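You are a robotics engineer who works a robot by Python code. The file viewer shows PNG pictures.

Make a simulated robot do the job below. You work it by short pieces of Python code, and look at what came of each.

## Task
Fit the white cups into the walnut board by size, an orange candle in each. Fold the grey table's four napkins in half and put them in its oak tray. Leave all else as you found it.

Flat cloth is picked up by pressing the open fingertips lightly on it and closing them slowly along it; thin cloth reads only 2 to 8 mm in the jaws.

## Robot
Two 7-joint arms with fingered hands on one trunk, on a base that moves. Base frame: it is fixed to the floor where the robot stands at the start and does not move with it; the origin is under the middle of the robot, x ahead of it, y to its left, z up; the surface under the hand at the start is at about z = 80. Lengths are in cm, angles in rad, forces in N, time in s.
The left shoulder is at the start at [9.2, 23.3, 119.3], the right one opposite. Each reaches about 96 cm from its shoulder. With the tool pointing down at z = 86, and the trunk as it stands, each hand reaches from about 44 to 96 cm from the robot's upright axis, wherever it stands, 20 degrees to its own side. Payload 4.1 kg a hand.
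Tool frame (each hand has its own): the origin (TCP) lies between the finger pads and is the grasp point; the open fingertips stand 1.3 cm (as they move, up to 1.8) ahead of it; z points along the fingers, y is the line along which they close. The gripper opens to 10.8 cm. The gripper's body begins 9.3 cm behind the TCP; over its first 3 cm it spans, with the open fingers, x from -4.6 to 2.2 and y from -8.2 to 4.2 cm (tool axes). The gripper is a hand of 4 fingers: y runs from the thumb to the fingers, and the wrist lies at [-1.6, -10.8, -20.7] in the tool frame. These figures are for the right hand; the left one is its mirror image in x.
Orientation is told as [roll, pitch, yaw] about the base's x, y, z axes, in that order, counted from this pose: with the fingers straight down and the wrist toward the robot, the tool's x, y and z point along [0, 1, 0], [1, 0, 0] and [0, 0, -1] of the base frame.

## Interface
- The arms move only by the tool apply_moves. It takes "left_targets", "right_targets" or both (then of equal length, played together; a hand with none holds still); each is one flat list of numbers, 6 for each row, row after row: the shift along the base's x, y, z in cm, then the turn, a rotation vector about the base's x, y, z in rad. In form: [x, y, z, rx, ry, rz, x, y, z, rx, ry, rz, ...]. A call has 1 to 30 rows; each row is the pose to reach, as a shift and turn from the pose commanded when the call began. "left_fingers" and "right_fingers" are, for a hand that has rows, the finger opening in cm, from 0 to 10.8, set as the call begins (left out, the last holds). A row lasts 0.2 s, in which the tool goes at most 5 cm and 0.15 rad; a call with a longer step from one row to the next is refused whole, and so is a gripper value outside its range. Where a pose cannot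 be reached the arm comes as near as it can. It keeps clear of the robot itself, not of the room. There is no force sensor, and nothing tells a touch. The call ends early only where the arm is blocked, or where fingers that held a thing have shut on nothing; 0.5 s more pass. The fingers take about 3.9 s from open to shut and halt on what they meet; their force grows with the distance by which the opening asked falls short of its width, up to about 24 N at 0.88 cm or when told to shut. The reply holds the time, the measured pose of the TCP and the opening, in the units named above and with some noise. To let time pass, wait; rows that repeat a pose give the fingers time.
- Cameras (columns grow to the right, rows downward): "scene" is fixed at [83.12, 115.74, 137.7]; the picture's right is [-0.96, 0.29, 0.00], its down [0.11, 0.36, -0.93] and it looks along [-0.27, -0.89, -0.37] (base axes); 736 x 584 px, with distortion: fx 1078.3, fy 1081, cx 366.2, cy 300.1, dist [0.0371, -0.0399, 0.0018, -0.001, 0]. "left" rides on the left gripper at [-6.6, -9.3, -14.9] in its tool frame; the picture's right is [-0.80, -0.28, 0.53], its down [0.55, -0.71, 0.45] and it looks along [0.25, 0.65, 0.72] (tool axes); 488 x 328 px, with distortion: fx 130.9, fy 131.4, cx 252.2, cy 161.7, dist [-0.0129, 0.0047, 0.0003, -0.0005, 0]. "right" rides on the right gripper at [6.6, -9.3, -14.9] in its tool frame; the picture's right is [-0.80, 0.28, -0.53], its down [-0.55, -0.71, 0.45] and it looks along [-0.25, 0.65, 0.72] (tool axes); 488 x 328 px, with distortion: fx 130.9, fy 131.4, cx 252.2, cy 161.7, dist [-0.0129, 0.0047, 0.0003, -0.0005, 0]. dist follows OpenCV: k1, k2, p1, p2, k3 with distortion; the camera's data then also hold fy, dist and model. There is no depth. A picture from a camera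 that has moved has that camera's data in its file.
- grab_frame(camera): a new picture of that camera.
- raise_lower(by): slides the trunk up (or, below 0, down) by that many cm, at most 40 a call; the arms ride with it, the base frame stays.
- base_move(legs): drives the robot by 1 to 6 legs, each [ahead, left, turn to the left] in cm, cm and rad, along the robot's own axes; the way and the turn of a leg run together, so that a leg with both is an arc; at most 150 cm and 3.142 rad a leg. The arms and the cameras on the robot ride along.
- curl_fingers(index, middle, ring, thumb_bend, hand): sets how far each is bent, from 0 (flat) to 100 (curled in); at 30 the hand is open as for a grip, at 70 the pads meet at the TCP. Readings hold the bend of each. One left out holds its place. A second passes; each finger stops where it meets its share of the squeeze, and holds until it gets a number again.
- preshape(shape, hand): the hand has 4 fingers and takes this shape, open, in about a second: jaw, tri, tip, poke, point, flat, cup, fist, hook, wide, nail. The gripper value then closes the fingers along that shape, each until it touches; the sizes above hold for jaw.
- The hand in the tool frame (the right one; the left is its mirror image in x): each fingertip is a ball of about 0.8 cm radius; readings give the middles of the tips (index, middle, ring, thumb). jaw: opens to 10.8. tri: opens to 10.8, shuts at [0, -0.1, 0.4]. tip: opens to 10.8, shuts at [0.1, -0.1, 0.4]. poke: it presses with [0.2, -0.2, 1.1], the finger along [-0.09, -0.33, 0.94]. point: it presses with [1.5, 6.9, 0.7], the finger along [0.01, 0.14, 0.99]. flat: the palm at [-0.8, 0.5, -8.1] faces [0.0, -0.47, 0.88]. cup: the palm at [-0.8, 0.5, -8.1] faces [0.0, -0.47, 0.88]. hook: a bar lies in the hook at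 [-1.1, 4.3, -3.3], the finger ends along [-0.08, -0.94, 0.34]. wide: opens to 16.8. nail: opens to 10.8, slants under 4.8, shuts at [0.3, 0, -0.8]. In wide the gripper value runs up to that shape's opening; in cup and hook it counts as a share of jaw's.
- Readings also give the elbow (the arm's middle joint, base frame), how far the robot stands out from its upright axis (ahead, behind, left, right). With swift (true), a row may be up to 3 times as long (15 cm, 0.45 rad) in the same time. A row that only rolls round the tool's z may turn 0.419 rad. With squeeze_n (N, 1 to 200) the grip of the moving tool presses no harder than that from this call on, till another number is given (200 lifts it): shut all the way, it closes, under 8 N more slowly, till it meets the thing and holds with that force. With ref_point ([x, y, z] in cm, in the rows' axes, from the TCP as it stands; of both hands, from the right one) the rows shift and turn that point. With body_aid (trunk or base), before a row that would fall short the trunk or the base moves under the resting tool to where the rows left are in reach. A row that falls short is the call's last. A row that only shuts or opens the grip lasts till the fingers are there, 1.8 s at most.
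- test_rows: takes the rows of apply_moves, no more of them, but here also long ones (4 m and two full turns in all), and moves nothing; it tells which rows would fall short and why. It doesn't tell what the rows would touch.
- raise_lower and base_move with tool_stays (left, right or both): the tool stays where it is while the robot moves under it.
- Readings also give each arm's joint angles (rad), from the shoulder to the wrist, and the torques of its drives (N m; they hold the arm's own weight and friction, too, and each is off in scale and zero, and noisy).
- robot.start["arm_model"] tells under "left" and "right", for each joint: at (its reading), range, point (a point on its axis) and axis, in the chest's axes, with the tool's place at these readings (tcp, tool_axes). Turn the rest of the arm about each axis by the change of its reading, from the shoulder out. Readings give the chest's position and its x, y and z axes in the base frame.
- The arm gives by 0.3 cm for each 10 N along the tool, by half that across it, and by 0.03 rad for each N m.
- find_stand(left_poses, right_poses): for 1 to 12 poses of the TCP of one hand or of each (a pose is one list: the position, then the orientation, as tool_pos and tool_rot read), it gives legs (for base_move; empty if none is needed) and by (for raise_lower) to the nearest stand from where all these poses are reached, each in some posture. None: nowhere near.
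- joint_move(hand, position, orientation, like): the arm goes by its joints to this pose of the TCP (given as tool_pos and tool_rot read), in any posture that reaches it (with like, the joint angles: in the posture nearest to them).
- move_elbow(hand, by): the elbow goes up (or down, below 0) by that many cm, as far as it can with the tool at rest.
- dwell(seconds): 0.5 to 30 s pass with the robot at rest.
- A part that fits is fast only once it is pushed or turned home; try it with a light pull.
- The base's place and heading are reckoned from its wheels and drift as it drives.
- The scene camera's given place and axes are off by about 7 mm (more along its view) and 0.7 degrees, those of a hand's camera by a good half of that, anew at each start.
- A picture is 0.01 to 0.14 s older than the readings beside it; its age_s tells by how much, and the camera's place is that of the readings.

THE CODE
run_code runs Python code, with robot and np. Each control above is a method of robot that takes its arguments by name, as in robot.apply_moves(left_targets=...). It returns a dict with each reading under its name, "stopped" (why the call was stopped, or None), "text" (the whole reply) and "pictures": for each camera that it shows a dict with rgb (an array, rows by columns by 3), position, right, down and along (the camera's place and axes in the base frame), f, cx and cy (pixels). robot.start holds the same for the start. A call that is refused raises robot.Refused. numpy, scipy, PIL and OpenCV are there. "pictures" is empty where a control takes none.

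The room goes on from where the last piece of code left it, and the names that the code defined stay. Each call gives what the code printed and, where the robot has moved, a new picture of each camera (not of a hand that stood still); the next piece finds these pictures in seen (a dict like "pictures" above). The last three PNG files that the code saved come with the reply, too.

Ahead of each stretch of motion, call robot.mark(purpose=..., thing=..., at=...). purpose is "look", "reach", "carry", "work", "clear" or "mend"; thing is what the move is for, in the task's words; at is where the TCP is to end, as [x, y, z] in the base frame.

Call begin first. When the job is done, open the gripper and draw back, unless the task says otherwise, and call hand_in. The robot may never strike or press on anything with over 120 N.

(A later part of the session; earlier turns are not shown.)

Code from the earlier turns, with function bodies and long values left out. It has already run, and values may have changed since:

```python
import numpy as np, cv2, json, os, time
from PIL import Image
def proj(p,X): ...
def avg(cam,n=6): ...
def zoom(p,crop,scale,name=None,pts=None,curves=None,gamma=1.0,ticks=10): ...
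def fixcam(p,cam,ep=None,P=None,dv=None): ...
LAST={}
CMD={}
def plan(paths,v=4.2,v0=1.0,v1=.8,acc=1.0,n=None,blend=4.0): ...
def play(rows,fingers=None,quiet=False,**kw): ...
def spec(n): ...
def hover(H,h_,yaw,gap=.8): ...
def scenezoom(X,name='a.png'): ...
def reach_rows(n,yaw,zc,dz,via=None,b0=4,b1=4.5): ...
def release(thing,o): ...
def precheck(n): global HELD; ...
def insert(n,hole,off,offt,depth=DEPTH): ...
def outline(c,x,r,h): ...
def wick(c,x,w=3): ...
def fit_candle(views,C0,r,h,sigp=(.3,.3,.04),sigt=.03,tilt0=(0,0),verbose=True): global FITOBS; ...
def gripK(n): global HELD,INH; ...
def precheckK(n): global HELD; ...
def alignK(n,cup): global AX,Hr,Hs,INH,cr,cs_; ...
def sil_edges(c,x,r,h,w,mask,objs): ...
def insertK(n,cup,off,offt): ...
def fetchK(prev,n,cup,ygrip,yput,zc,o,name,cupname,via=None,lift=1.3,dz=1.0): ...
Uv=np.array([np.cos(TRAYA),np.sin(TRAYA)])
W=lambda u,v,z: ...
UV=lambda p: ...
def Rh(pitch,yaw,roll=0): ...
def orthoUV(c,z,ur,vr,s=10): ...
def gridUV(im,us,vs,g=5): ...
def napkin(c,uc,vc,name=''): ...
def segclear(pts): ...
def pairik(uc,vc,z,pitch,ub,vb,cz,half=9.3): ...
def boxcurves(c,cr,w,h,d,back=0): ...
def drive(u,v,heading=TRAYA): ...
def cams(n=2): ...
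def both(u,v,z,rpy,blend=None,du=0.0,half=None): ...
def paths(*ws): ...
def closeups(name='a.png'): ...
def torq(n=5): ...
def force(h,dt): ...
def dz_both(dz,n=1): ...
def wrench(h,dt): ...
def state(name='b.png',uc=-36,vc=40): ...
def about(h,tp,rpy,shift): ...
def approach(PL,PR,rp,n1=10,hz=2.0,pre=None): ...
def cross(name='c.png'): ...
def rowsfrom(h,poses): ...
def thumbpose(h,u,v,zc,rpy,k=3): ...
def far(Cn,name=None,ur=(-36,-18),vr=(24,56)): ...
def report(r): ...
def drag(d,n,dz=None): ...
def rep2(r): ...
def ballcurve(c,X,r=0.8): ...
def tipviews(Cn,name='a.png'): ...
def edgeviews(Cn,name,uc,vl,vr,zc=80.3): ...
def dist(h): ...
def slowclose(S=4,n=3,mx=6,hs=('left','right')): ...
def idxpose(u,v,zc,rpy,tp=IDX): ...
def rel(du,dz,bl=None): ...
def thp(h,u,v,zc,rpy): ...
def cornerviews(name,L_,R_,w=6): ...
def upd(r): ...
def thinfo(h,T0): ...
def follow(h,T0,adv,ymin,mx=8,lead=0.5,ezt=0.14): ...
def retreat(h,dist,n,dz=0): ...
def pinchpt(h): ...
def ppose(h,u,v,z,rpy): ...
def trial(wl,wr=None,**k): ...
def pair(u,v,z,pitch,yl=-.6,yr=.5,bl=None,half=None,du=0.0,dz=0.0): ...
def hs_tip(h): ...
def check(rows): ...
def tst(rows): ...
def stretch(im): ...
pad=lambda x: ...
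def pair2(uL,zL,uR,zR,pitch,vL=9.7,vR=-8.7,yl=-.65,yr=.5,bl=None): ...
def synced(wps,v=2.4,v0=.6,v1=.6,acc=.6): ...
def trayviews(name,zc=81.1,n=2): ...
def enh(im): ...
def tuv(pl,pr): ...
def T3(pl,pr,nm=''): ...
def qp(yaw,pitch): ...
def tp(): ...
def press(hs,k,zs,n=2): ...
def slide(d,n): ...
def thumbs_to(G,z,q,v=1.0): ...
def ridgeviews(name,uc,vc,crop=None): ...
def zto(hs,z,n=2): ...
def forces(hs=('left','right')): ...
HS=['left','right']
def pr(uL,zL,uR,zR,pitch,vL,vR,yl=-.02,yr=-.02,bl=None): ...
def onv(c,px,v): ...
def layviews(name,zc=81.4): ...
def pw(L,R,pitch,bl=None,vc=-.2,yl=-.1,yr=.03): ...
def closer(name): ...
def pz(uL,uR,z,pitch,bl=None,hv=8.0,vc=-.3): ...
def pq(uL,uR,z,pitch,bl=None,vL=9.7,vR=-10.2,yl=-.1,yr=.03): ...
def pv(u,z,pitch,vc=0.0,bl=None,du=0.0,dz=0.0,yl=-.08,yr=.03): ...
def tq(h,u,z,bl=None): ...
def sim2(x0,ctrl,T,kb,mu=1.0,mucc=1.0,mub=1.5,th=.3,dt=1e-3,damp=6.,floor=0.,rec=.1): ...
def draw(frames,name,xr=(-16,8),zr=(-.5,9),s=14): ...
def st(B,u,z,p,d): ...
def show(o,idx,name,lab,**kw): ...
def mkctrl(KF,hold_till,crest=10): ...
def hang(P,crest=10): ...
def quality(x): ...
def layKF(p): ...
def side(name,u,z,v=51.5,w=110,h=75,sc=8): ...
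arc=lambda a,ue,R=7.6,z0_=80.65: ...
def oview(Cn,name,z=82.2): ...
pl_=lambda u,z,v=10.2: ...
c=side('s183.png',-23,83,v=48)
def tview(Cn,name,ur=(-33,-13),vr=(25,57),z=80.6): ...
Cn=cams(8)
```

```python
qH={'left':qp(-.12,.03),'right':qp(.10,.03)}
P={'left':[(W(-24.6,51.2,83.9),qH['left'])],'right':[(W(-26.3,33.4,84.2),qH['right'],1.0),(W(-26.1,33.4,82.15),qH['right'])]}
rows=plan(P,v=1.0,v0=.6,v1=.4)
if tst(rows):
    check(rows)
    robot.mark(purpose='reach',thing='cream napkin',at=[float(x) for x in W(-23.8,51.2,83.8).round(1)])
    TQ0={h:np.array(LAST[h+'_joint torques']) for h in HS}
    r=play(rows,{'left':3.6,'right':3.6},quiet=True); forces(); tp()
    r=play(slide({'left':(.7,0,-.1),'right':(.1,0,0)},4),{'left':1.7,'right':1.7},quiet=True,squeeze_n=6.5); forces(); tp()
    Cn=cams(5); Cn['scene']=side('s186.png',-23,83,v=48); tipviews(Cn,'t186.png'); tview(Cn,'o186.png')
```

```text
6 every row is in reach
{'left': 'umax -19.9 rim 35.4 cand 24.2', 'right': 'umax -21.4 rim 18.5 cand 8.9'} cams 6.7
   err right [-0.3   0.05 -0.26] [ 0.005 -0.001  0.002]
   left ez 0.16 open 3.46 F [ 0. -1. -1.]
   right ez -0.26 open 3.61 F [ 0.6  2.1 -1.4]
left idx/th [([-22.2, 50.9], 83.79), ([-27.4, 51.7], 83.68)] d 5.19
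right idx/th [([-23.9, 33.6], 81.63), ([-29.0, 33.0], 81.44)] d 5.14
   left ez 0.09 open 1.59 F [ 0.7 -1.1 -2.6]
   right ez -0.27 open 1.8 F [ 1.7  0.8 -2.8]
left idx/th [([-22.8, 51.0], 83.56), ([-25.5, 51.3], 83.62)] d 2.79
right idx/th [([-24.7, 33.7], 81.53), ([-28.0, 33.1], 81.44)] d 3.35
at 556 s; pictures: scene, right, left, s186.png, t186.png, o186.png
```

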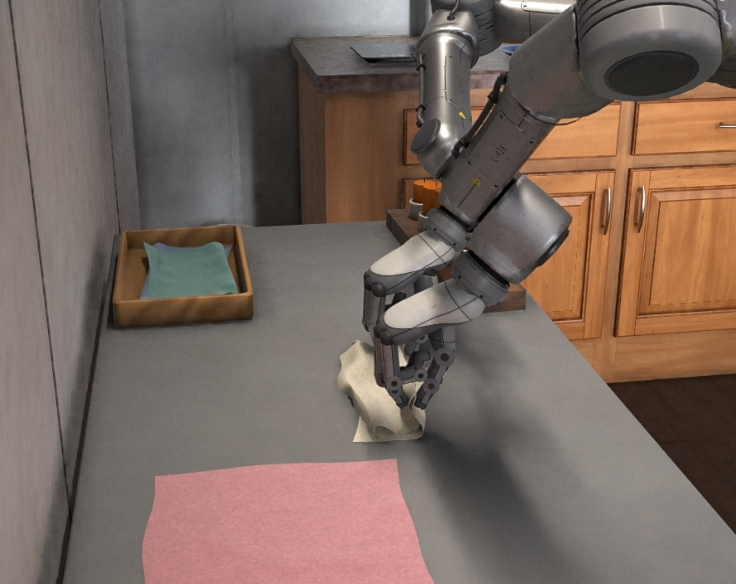

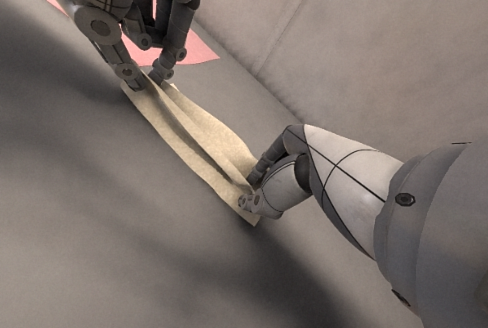

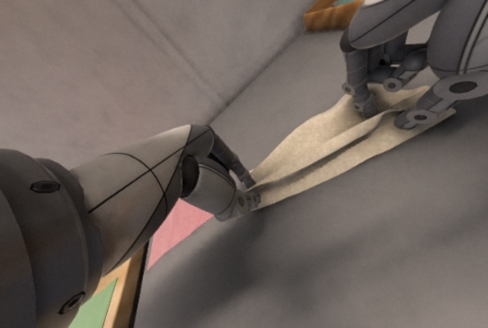

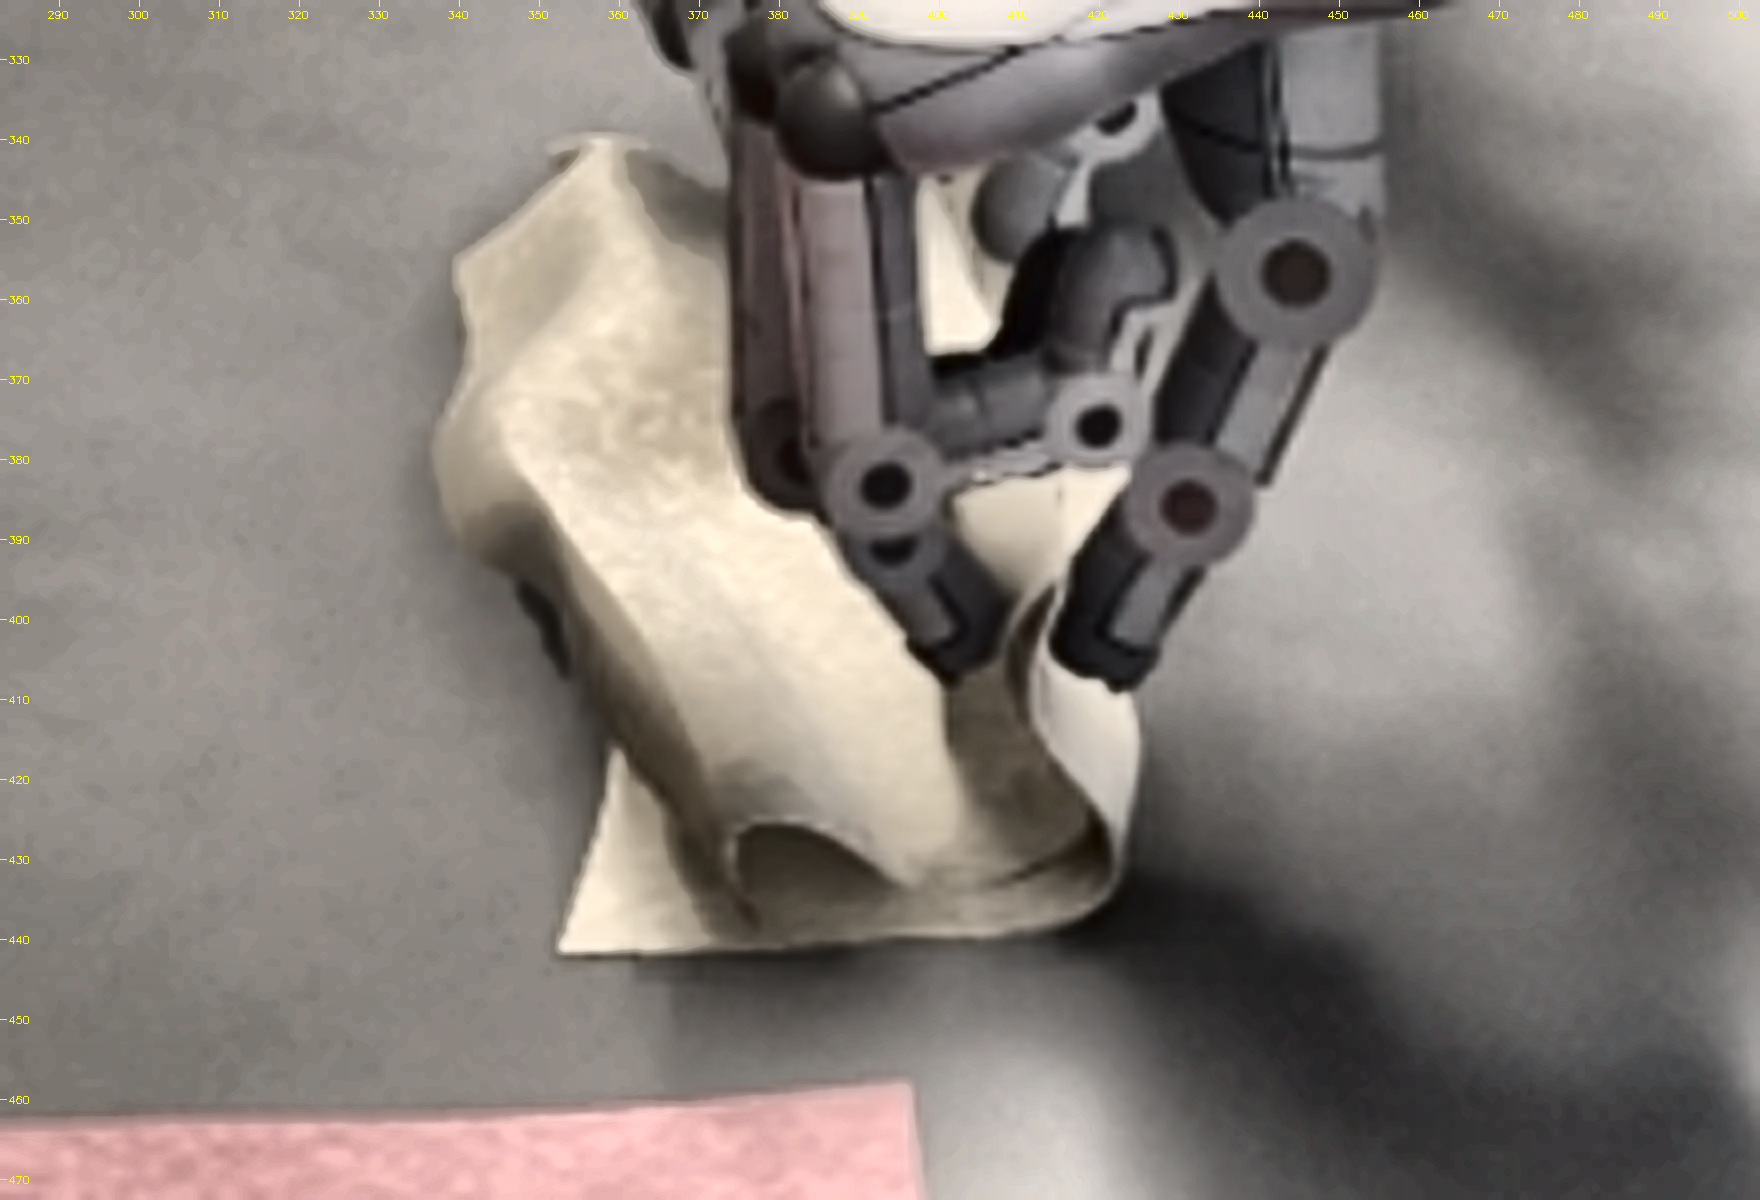

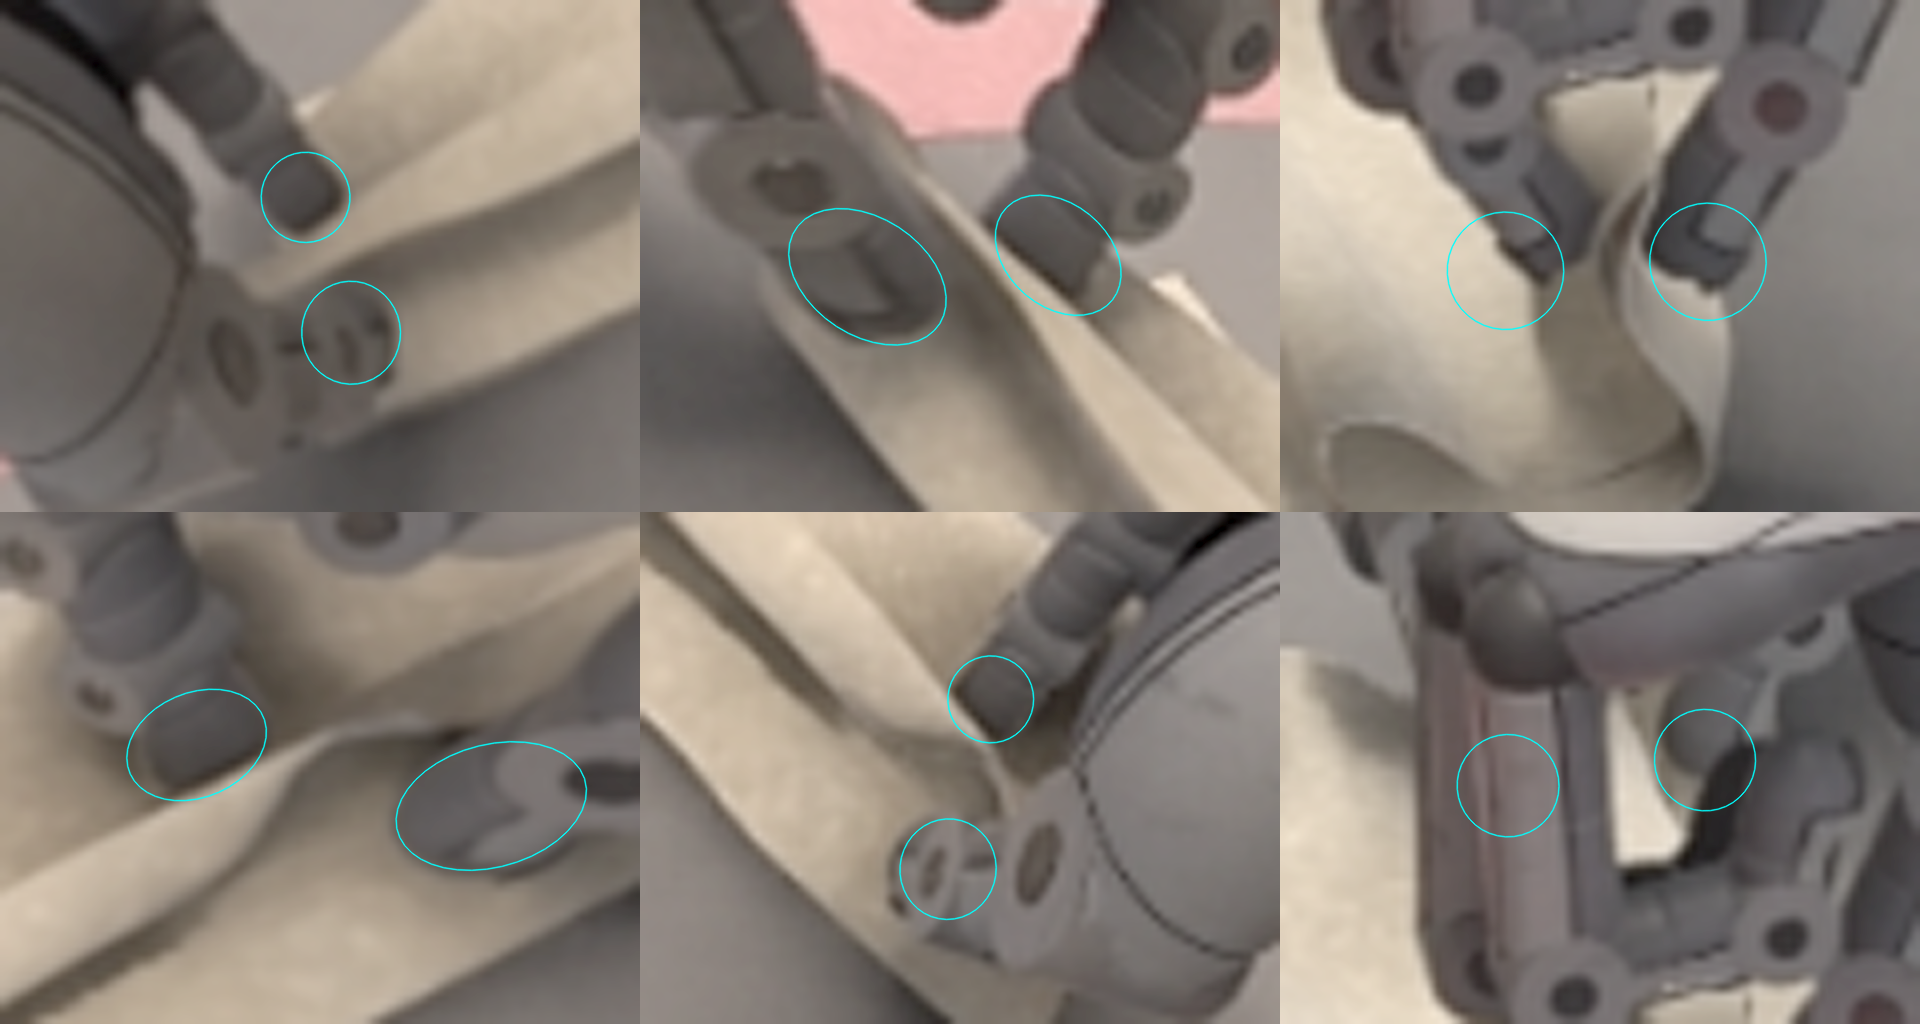

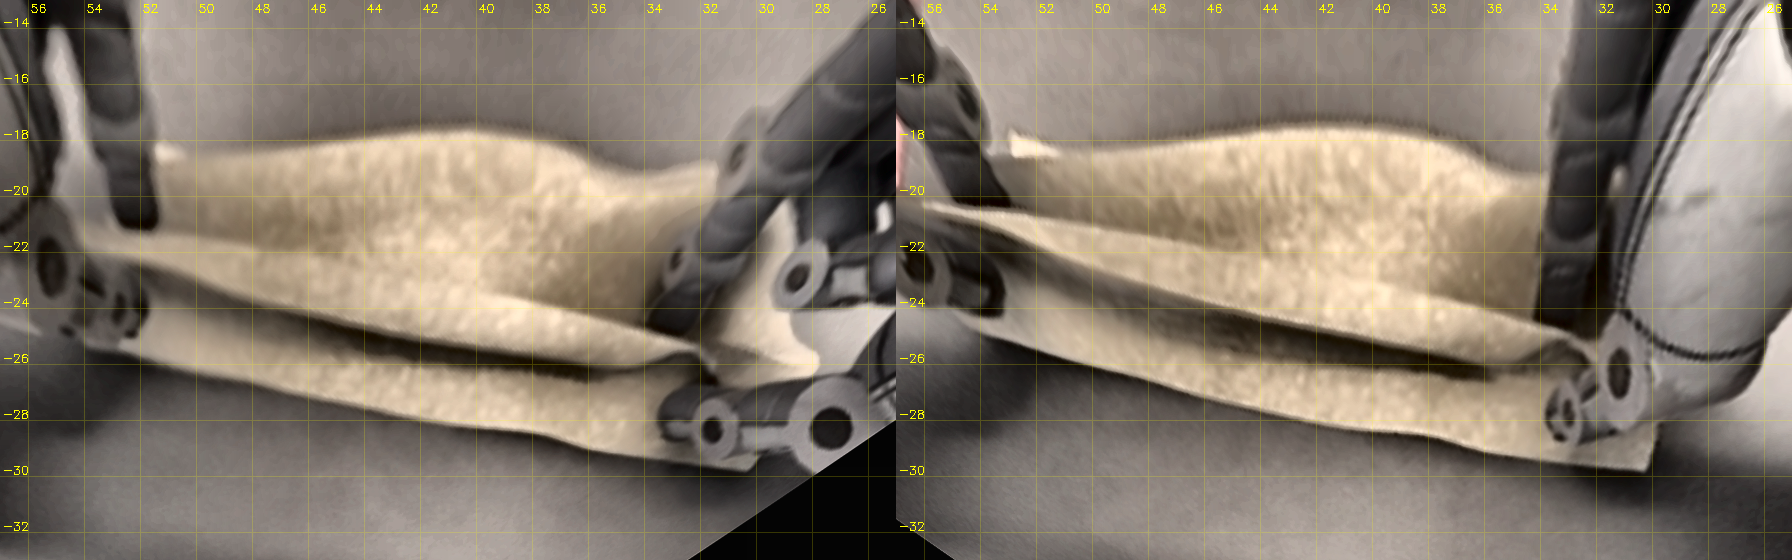

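```python
r=play(slide({'left':(0,-.4,-.4),'right':(.45,0,0)},3),{'left':0,'right':0},quiet=True,squeeze_n=6.5); forces(); tp()
Cn=cams(5); Cn['scene']=side('s187.png',-23,83,v=48); tipviews(Cn,'t187.png')
```

```text
err right [-0.32  0.03 -0.26] [ 0.005 -0.003 -0.   ]
   left ez 0.09 open 0.9 F [ 1.2 -1.7 -2.8]
   right ez -0.26 open 0.0 F [ 1.6  1.2 -2.3]
left idx/th [([-23.3, 50.5], 83.21), ([-25.0, 50.8], 83.23)] d 1.67
right idx/th [([-24.9, 33.7], 81.42), ([-26.5, 33.4], 81.4)] d 1.65
at 557 s; pictures: scene, right, left, s187.png, t187.png
```

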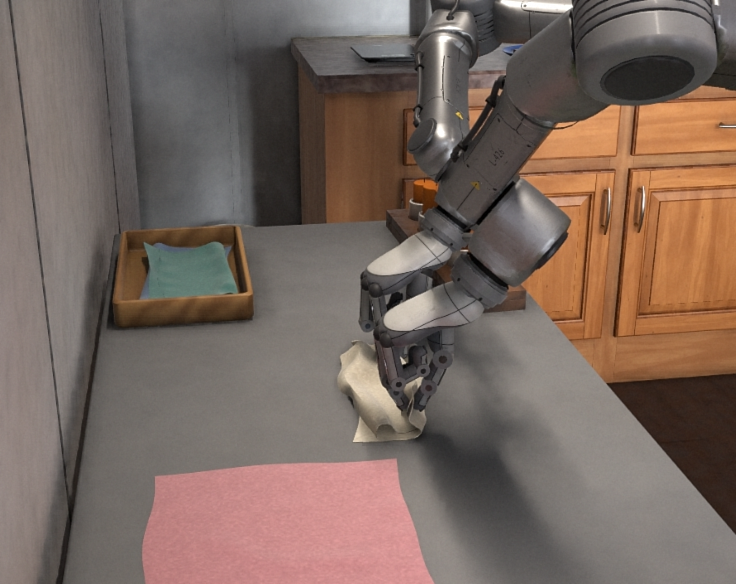

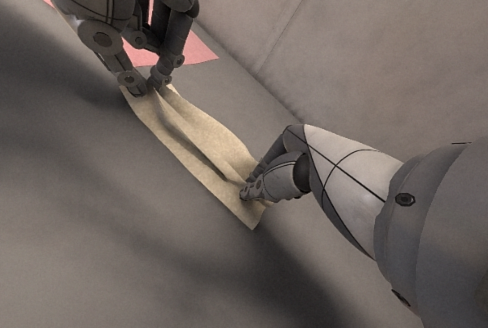

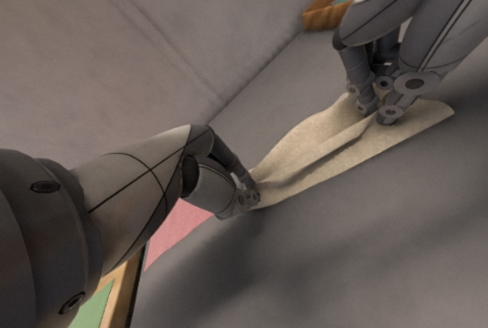

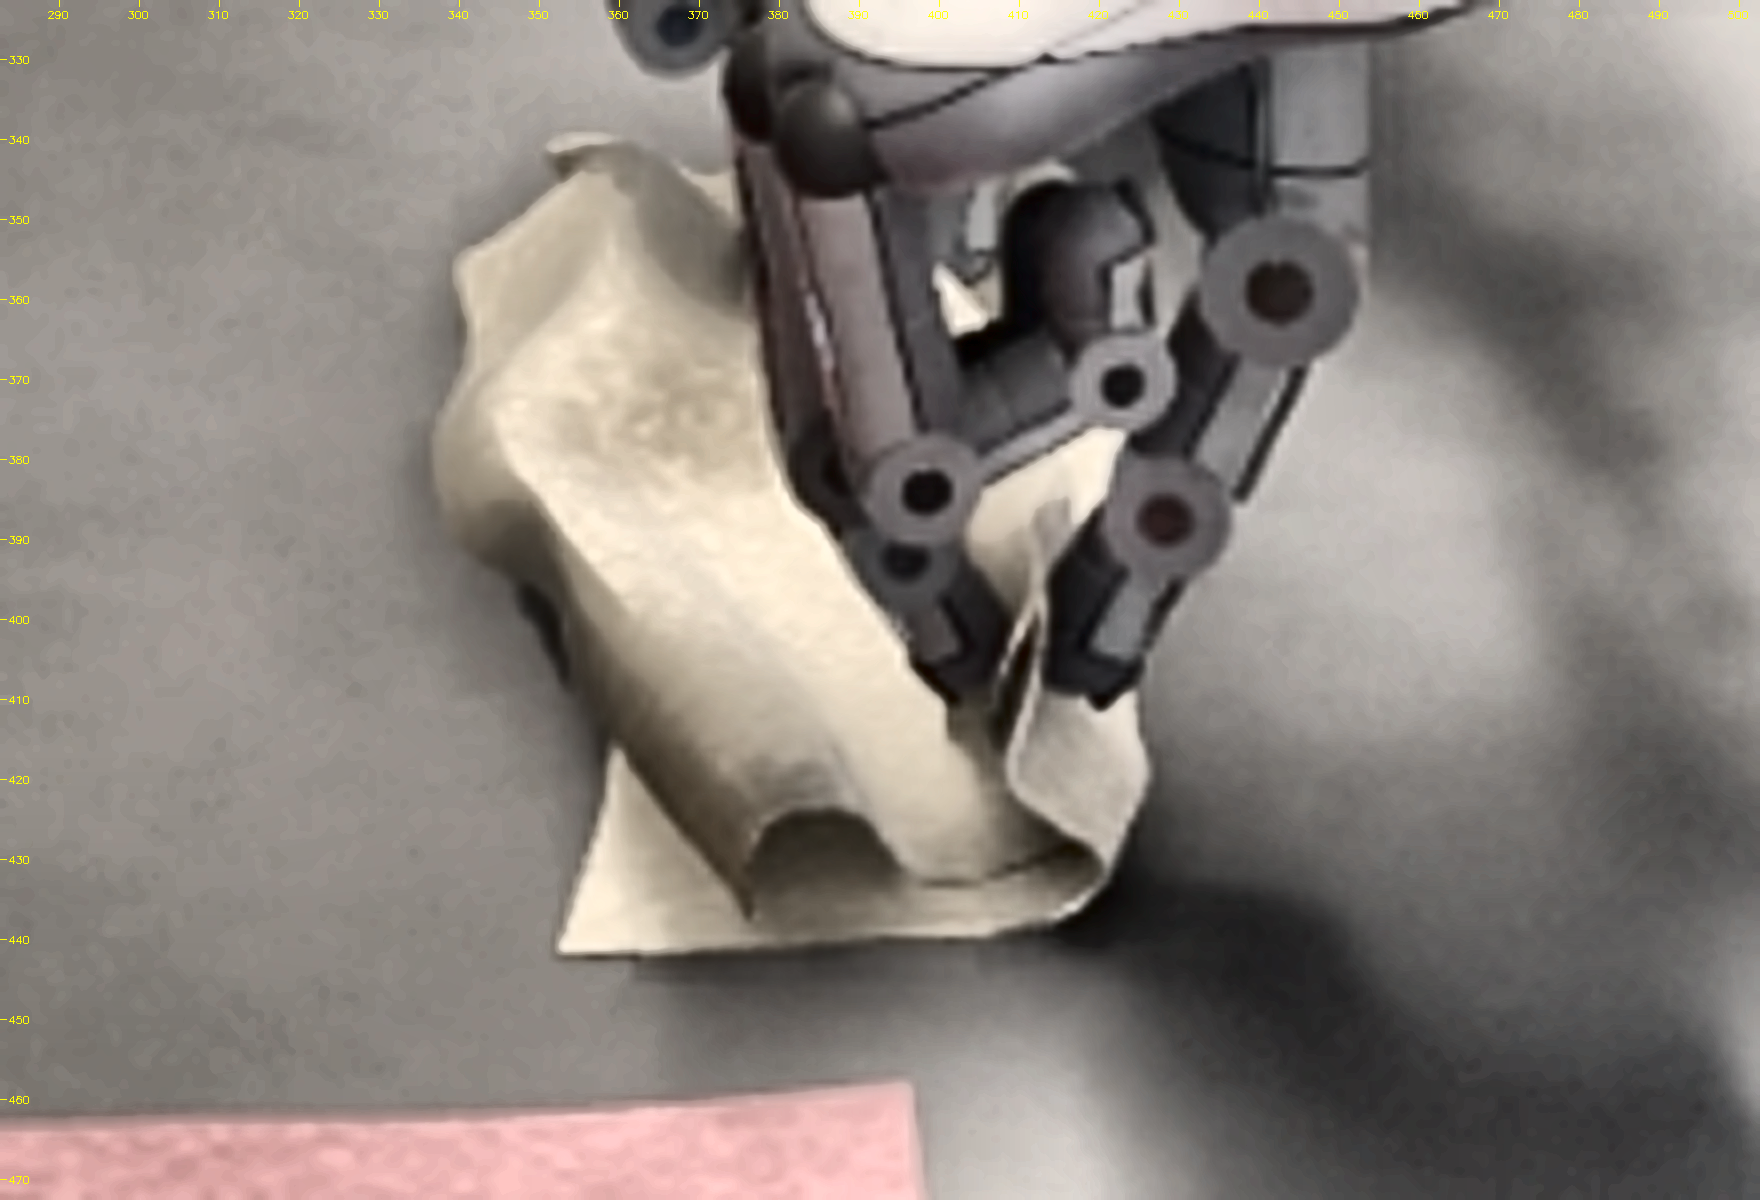

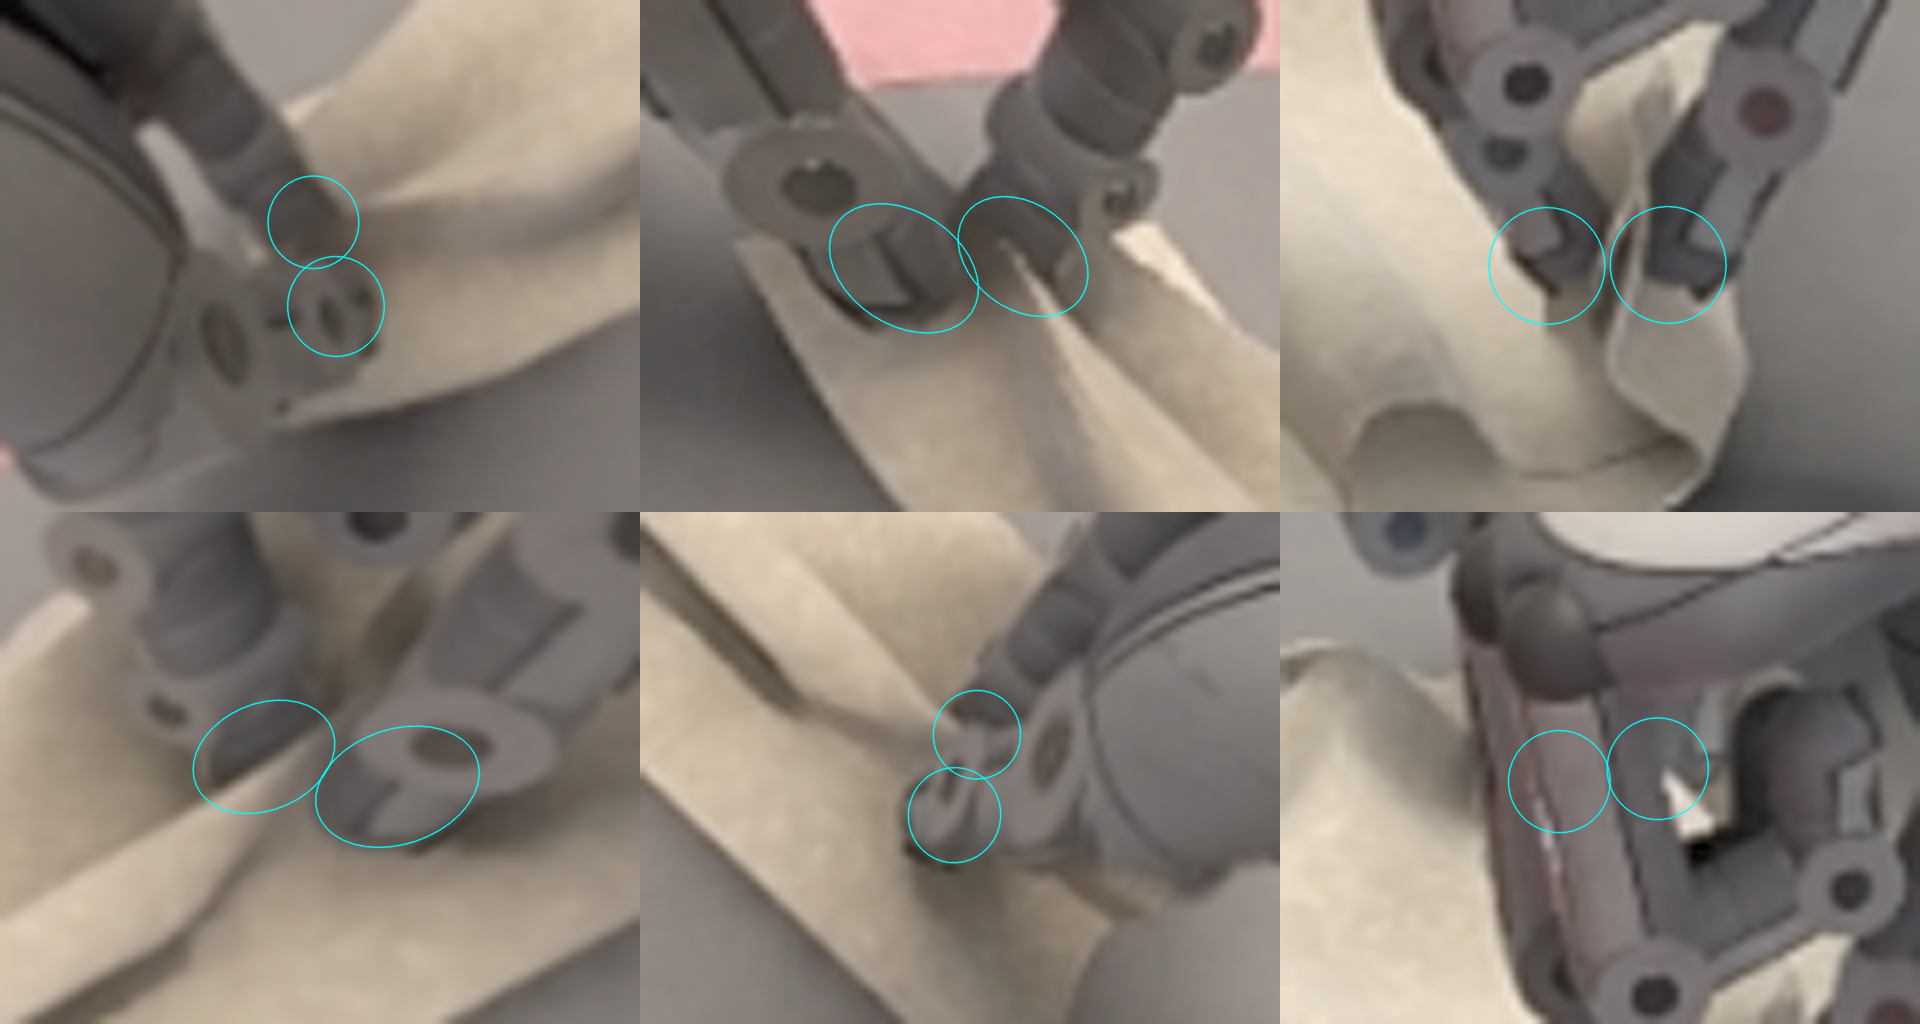

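```python
PP={h:pinchpt(h) for h in HS}; SEP=17.6
ky=dict(yl=-.12,yr=.10)
wps=[pw((-24.2,86.5),(-25.3,85.8),0.03,bl=2,vc=42.1,**ky),pw((-21,96),(-21,96),0.03,bl=4,vc=41.5,**ky),pw((-13,99.5),(-13,99.5),0.06,vc=38,**ky)]
rows=synced(wps,v=2.8,v0=.5,v1=.8)
if tst(rows):
    check(rows)
    robot.mark(purpose='carry',thing='cream napkin',at=[float(x) for x in wps[-1]['left'][0].round(1)])
    r=play(rows,{'left':0,'right':0},quiet=True,squeeze_n=10); tp(); c=side('s188.png',-13,93,v=42,w=80,h=95,sc=6)
    Cn=cams(4)
    Image.fromarray(np.concatenate([enh(zoom(Cn['left'],(240,50,460,240),4,None,gamma=1)),enh(zoom(Cn['right'],(60,50,280,240),4,None,gamma=1))],1)).save('h188.png')
```

```text
12 every row is in reach
{'left': 'umax -8.4 rim 33.9 cand 24.6', 'right': 'umax -8.7 rim 18.9 cand 10.6'} cams 6.6
left idx/th [([-12.3, 46.6], 99.63), ([-13.9, 46.9], 99.66)] d 1.58
right idx/th [([-12.6, 29.2], 99.19), ([-13.9, 29.0], 99.26)] d 1.32
at 561 s; pictures: scene, right, left, s188.png, h188.png
```

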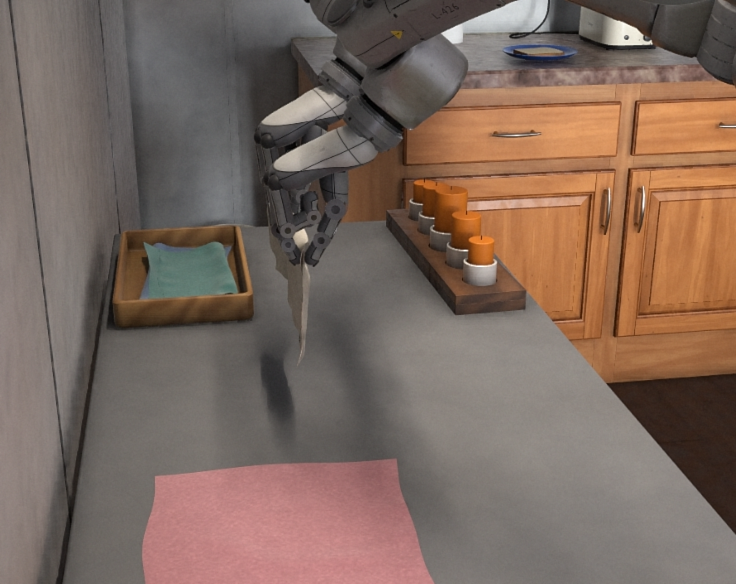

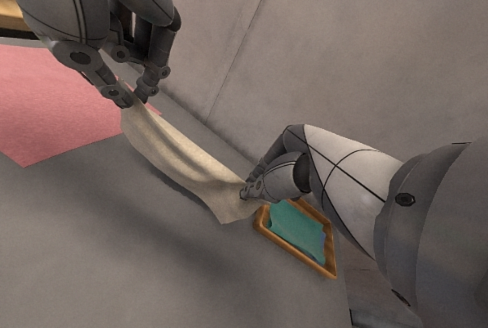

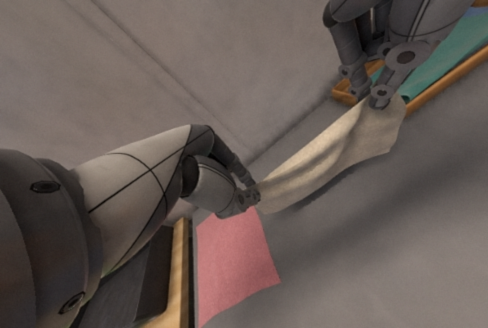

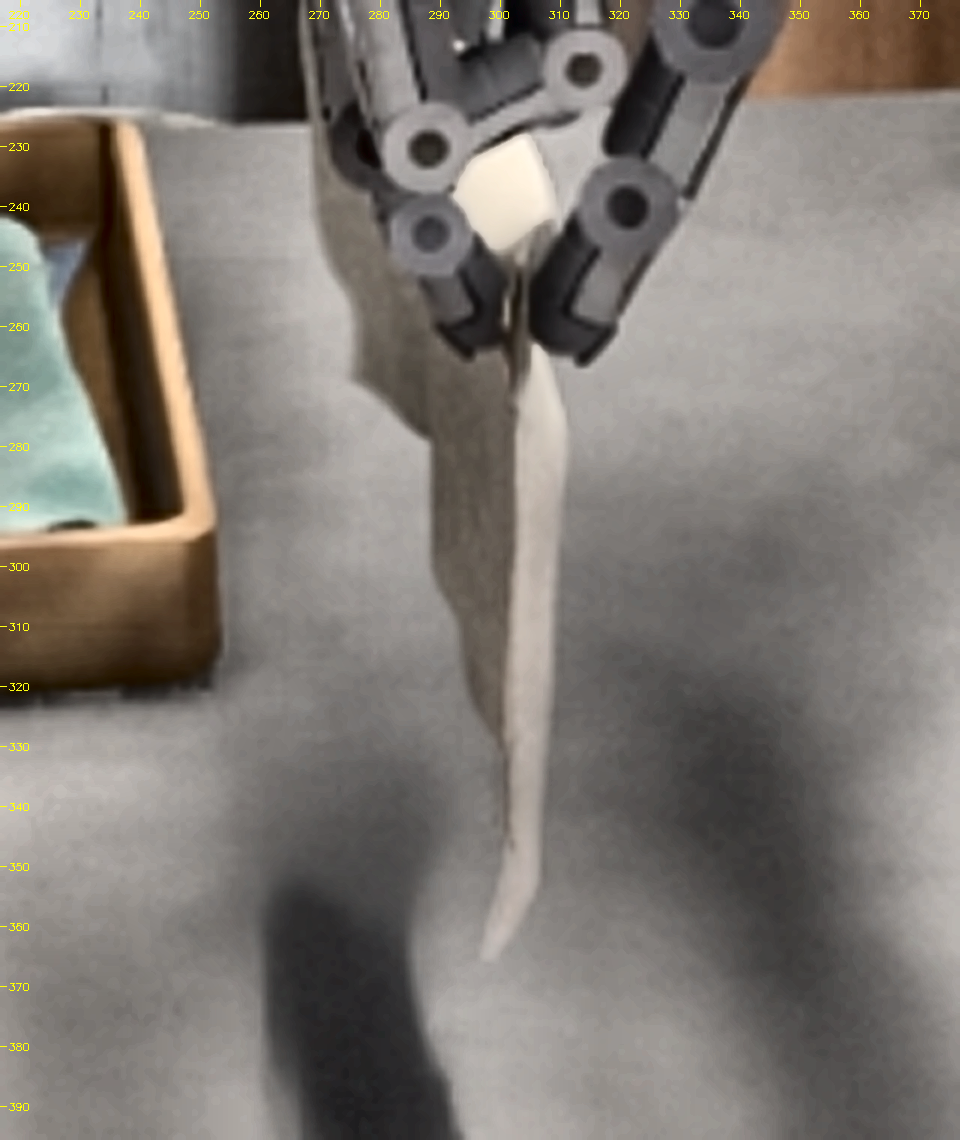

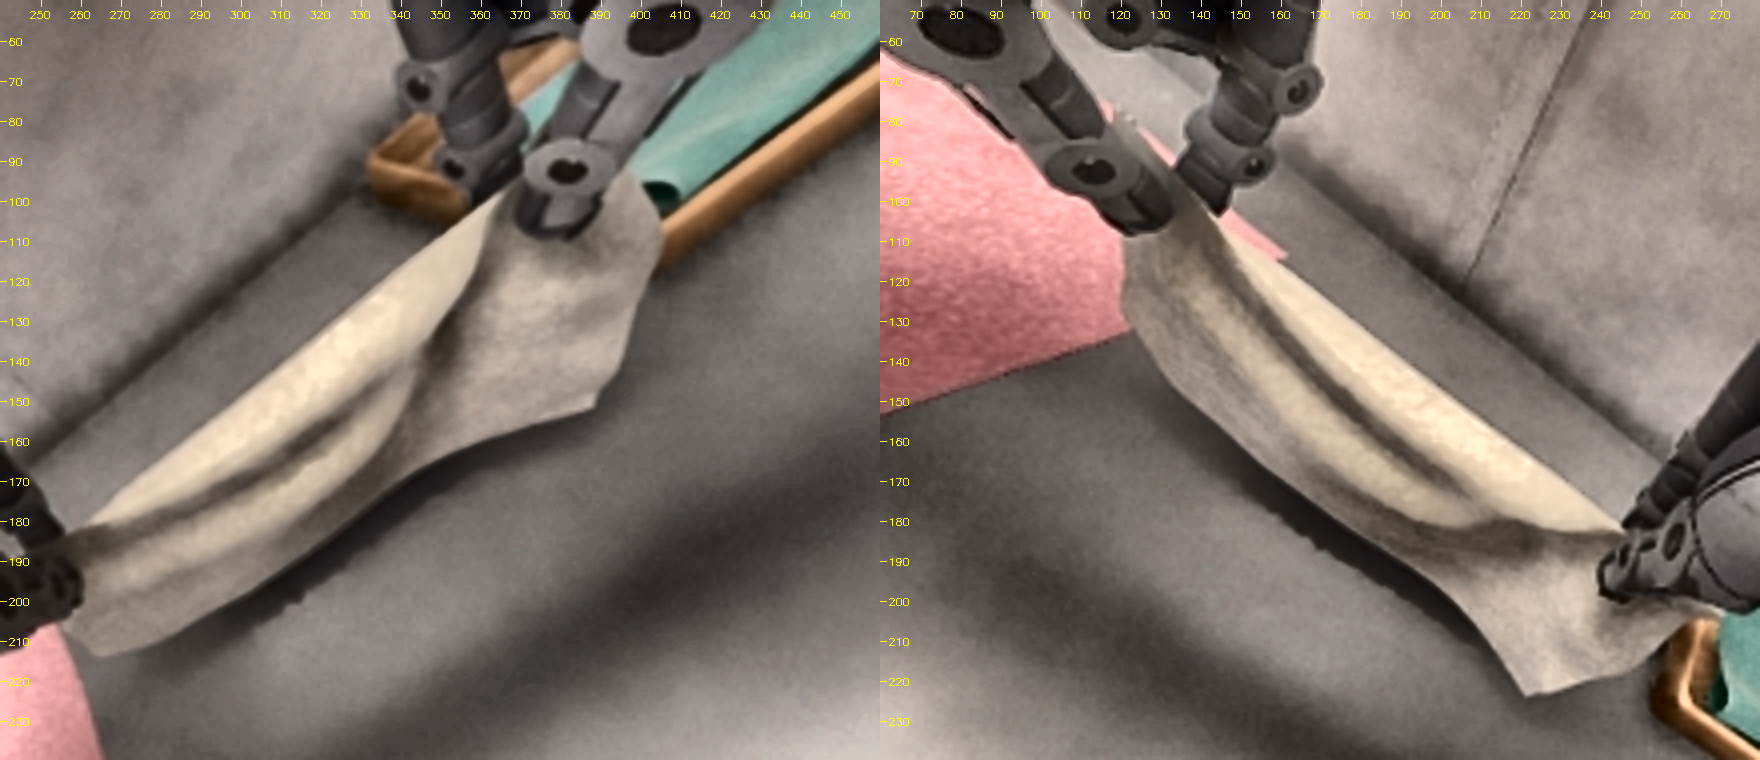

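```python
for nm,px,v in (('crest',(303,251),48.3),('far L',(301.5,347),48.7),('near L',(297.5,365.5),48.7),('far R',(276,269),24.5),('near R?',(289,300),25),('far mid',(289,279),33)): print(nm,onv(c,px,v))
T3((388.5,151.5),(221.5,223.5),'near R'); print(proj(c,W(-13,25,87.5)))
print({h:LAST[h+'_fingertips'] for h in HS})
```

```text
crest [-13.08  48.3  101.17]
far L [-12.66  48.7   90.39]
near L [-12.18  48.7   88.22]
far R [-12.09  24.5   90.64]
near R? [-13.61  25.    86.46]
far mid [-12.95  33.    92.38]
near R [-14.73  26.49] 86.24 [array([-0.1, -0.1]), array([-0.1,  0.1])]
[284.08718736 292.82746699]
{'left': [[-0.22, 0.69, 0.3], [0.93, -0.21, -6.3], [2.74, -0.5, -7.14], [-0.11, -0.88, 0.17]], 'right': [[0.07, 0.79, 0.6], [-1.01, -0.24, -6.26], [-2.72, -0.4, -7.12], [0.06, -0.52, 0.45]]}
at 561 s; pictures: none, as the robot has not moved
```

```python
robot.mark(purpose='carry',thing='cream napkin',at=[float(x) for x in W(-12,15,99.7).round(1)])
r=drive(-81.2,18); tp()
Cn=cams(4); Cn['scene']=fixcam(avg('scene',4),'scene')
Image.fromarray(np.concatenate([gridUV(*(lambda t:(enh(t[0]),t[1],t[2]))(orthoUV(Cn[k],84.0,(-12,12),(-19,19),16)),g=2) for k in Cn],1)).save('o189.png')
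```

```text
t=563.6 stopped=None base=[-12.03, -12.74, -0.104]
 left pos [56.77, -22.65, 99.89] rot [0.009, -0.063, -0.23] open 0.72 bend [70.0, 100.0, 100.0, 67.0] q [ 1.98  0.6  -1.88  1.46 -1.77  0.87 -1.82]
 right pos [54.27, -40.4, 99.71] rot [0.0, -0.061, -0.012] open 0.0 bend [65.0, 100.0, 100.0, 70.0] q [ 1.64  1.15 -1.56  1.7  -1.9   0.92 -2.16]
 base uv [-80.6  16.8]
left idx/th [([-10.5, 14.6], 99.63), ([-12.0, 14.9], 99.66)] d 1.58
right idx/th [([-10.8, -2.8], 99.16), ([-12.1, -3.0], 99.23)] d 1.32
at 564 s; pictures: scene, right, left, o189.png
```

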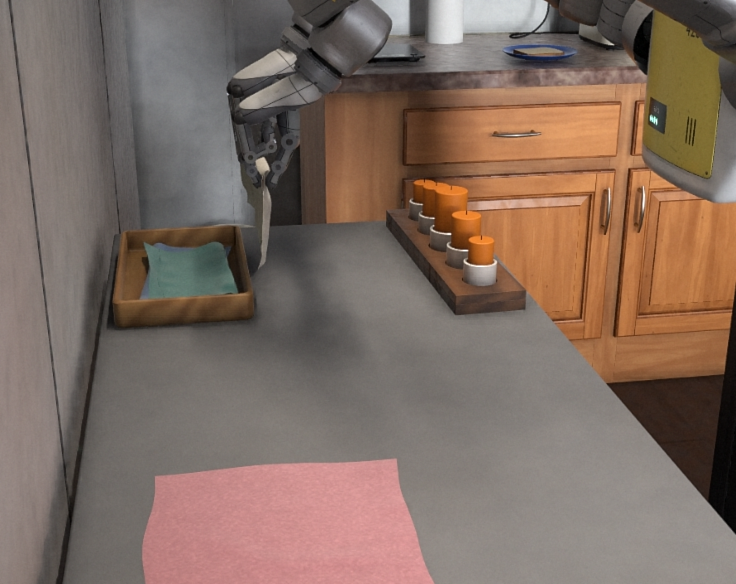

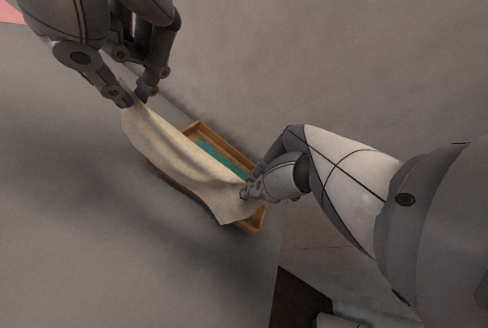

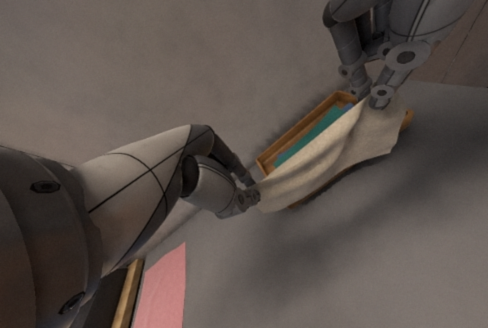

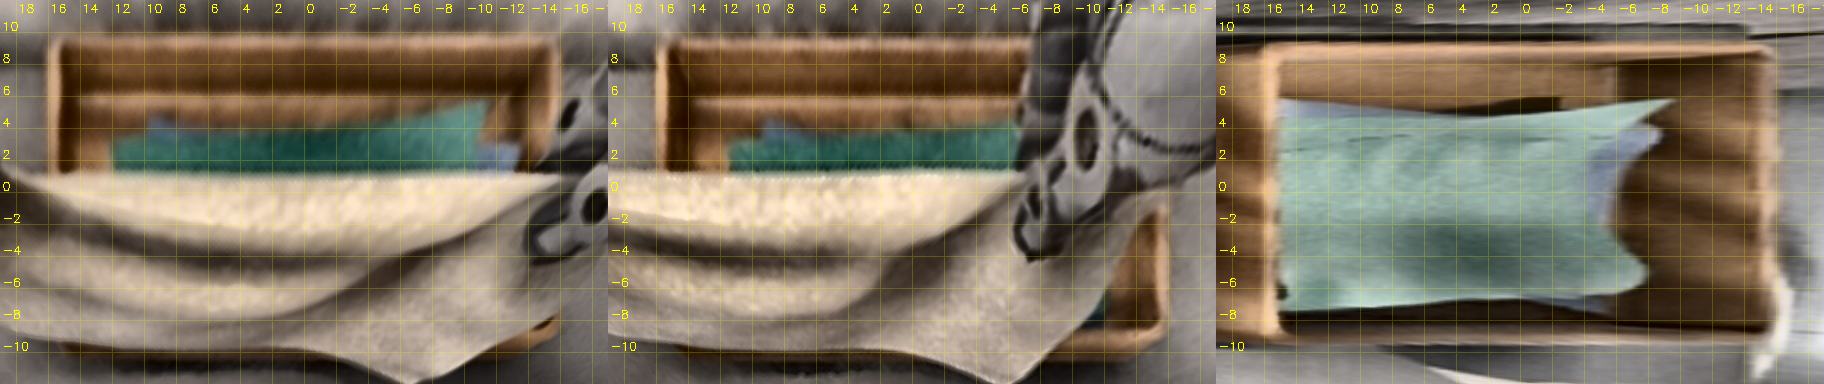

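```python
PP={h:pinchpt(h) for h in HS}; SEP=17.8
kt=dict(vc=1.3,yl=-.14,yr=.08)
wps=[pw((-3,99.8),(-3,99.8),.2,bl=4,vc=3.5,yl=-.13,yr=.09),pw((6.0,98.0),(6.2,98.4),.4,bl=1.5,**kt),pw((6.0,95.2),(6.4,96.2),.4,bl=1,**kt),pw((4.5,93.7),(4.6,93.9),.35,bl=1,**kt),pw((3.4,93.0),(3.4,92.2),.31,**kt)]
rows=synced(wps,v=3.0,v0=.7,v1=.4,acc=.4)
if tst(rows):
    check(rows)
    robot.mark(purpose='carry',thing='cream napkin',at=[float(x) for x in wps[-1]['left'][0].round(1)])
    r=play(rows,quiet=True); tp(); c=side('s190.png',1,87,v=8,w=75,h=60,sc=11)
    Cn=cams(4)
    Image.fromarray(np.concatenate([enh(zoom(Cn['left'],(220,50,450,260),4,None,gamma=.8)),enh(zoom(Cn['right'],(50,50,280,260),4,None,gamma=.8))],1)).save('h190.png')
```

```text
14 every row is in reach
{'left': 'umax 8.8 rim 8.9 cand 23.6', 'right': 'umax 8.7 rim 8.8 cand 23.4'} cams 6.9
left idx/th [([4.2, 10.1], 93.06), ([2.6, 10.5], 92.68)] d 1.66
right idx/th [([3.9, -7.5], 92.48), ([2.5, -7.5], 92.08)] d 1.46
at 568 s; pictures: scene, right, left, s190.png, h190.png
```

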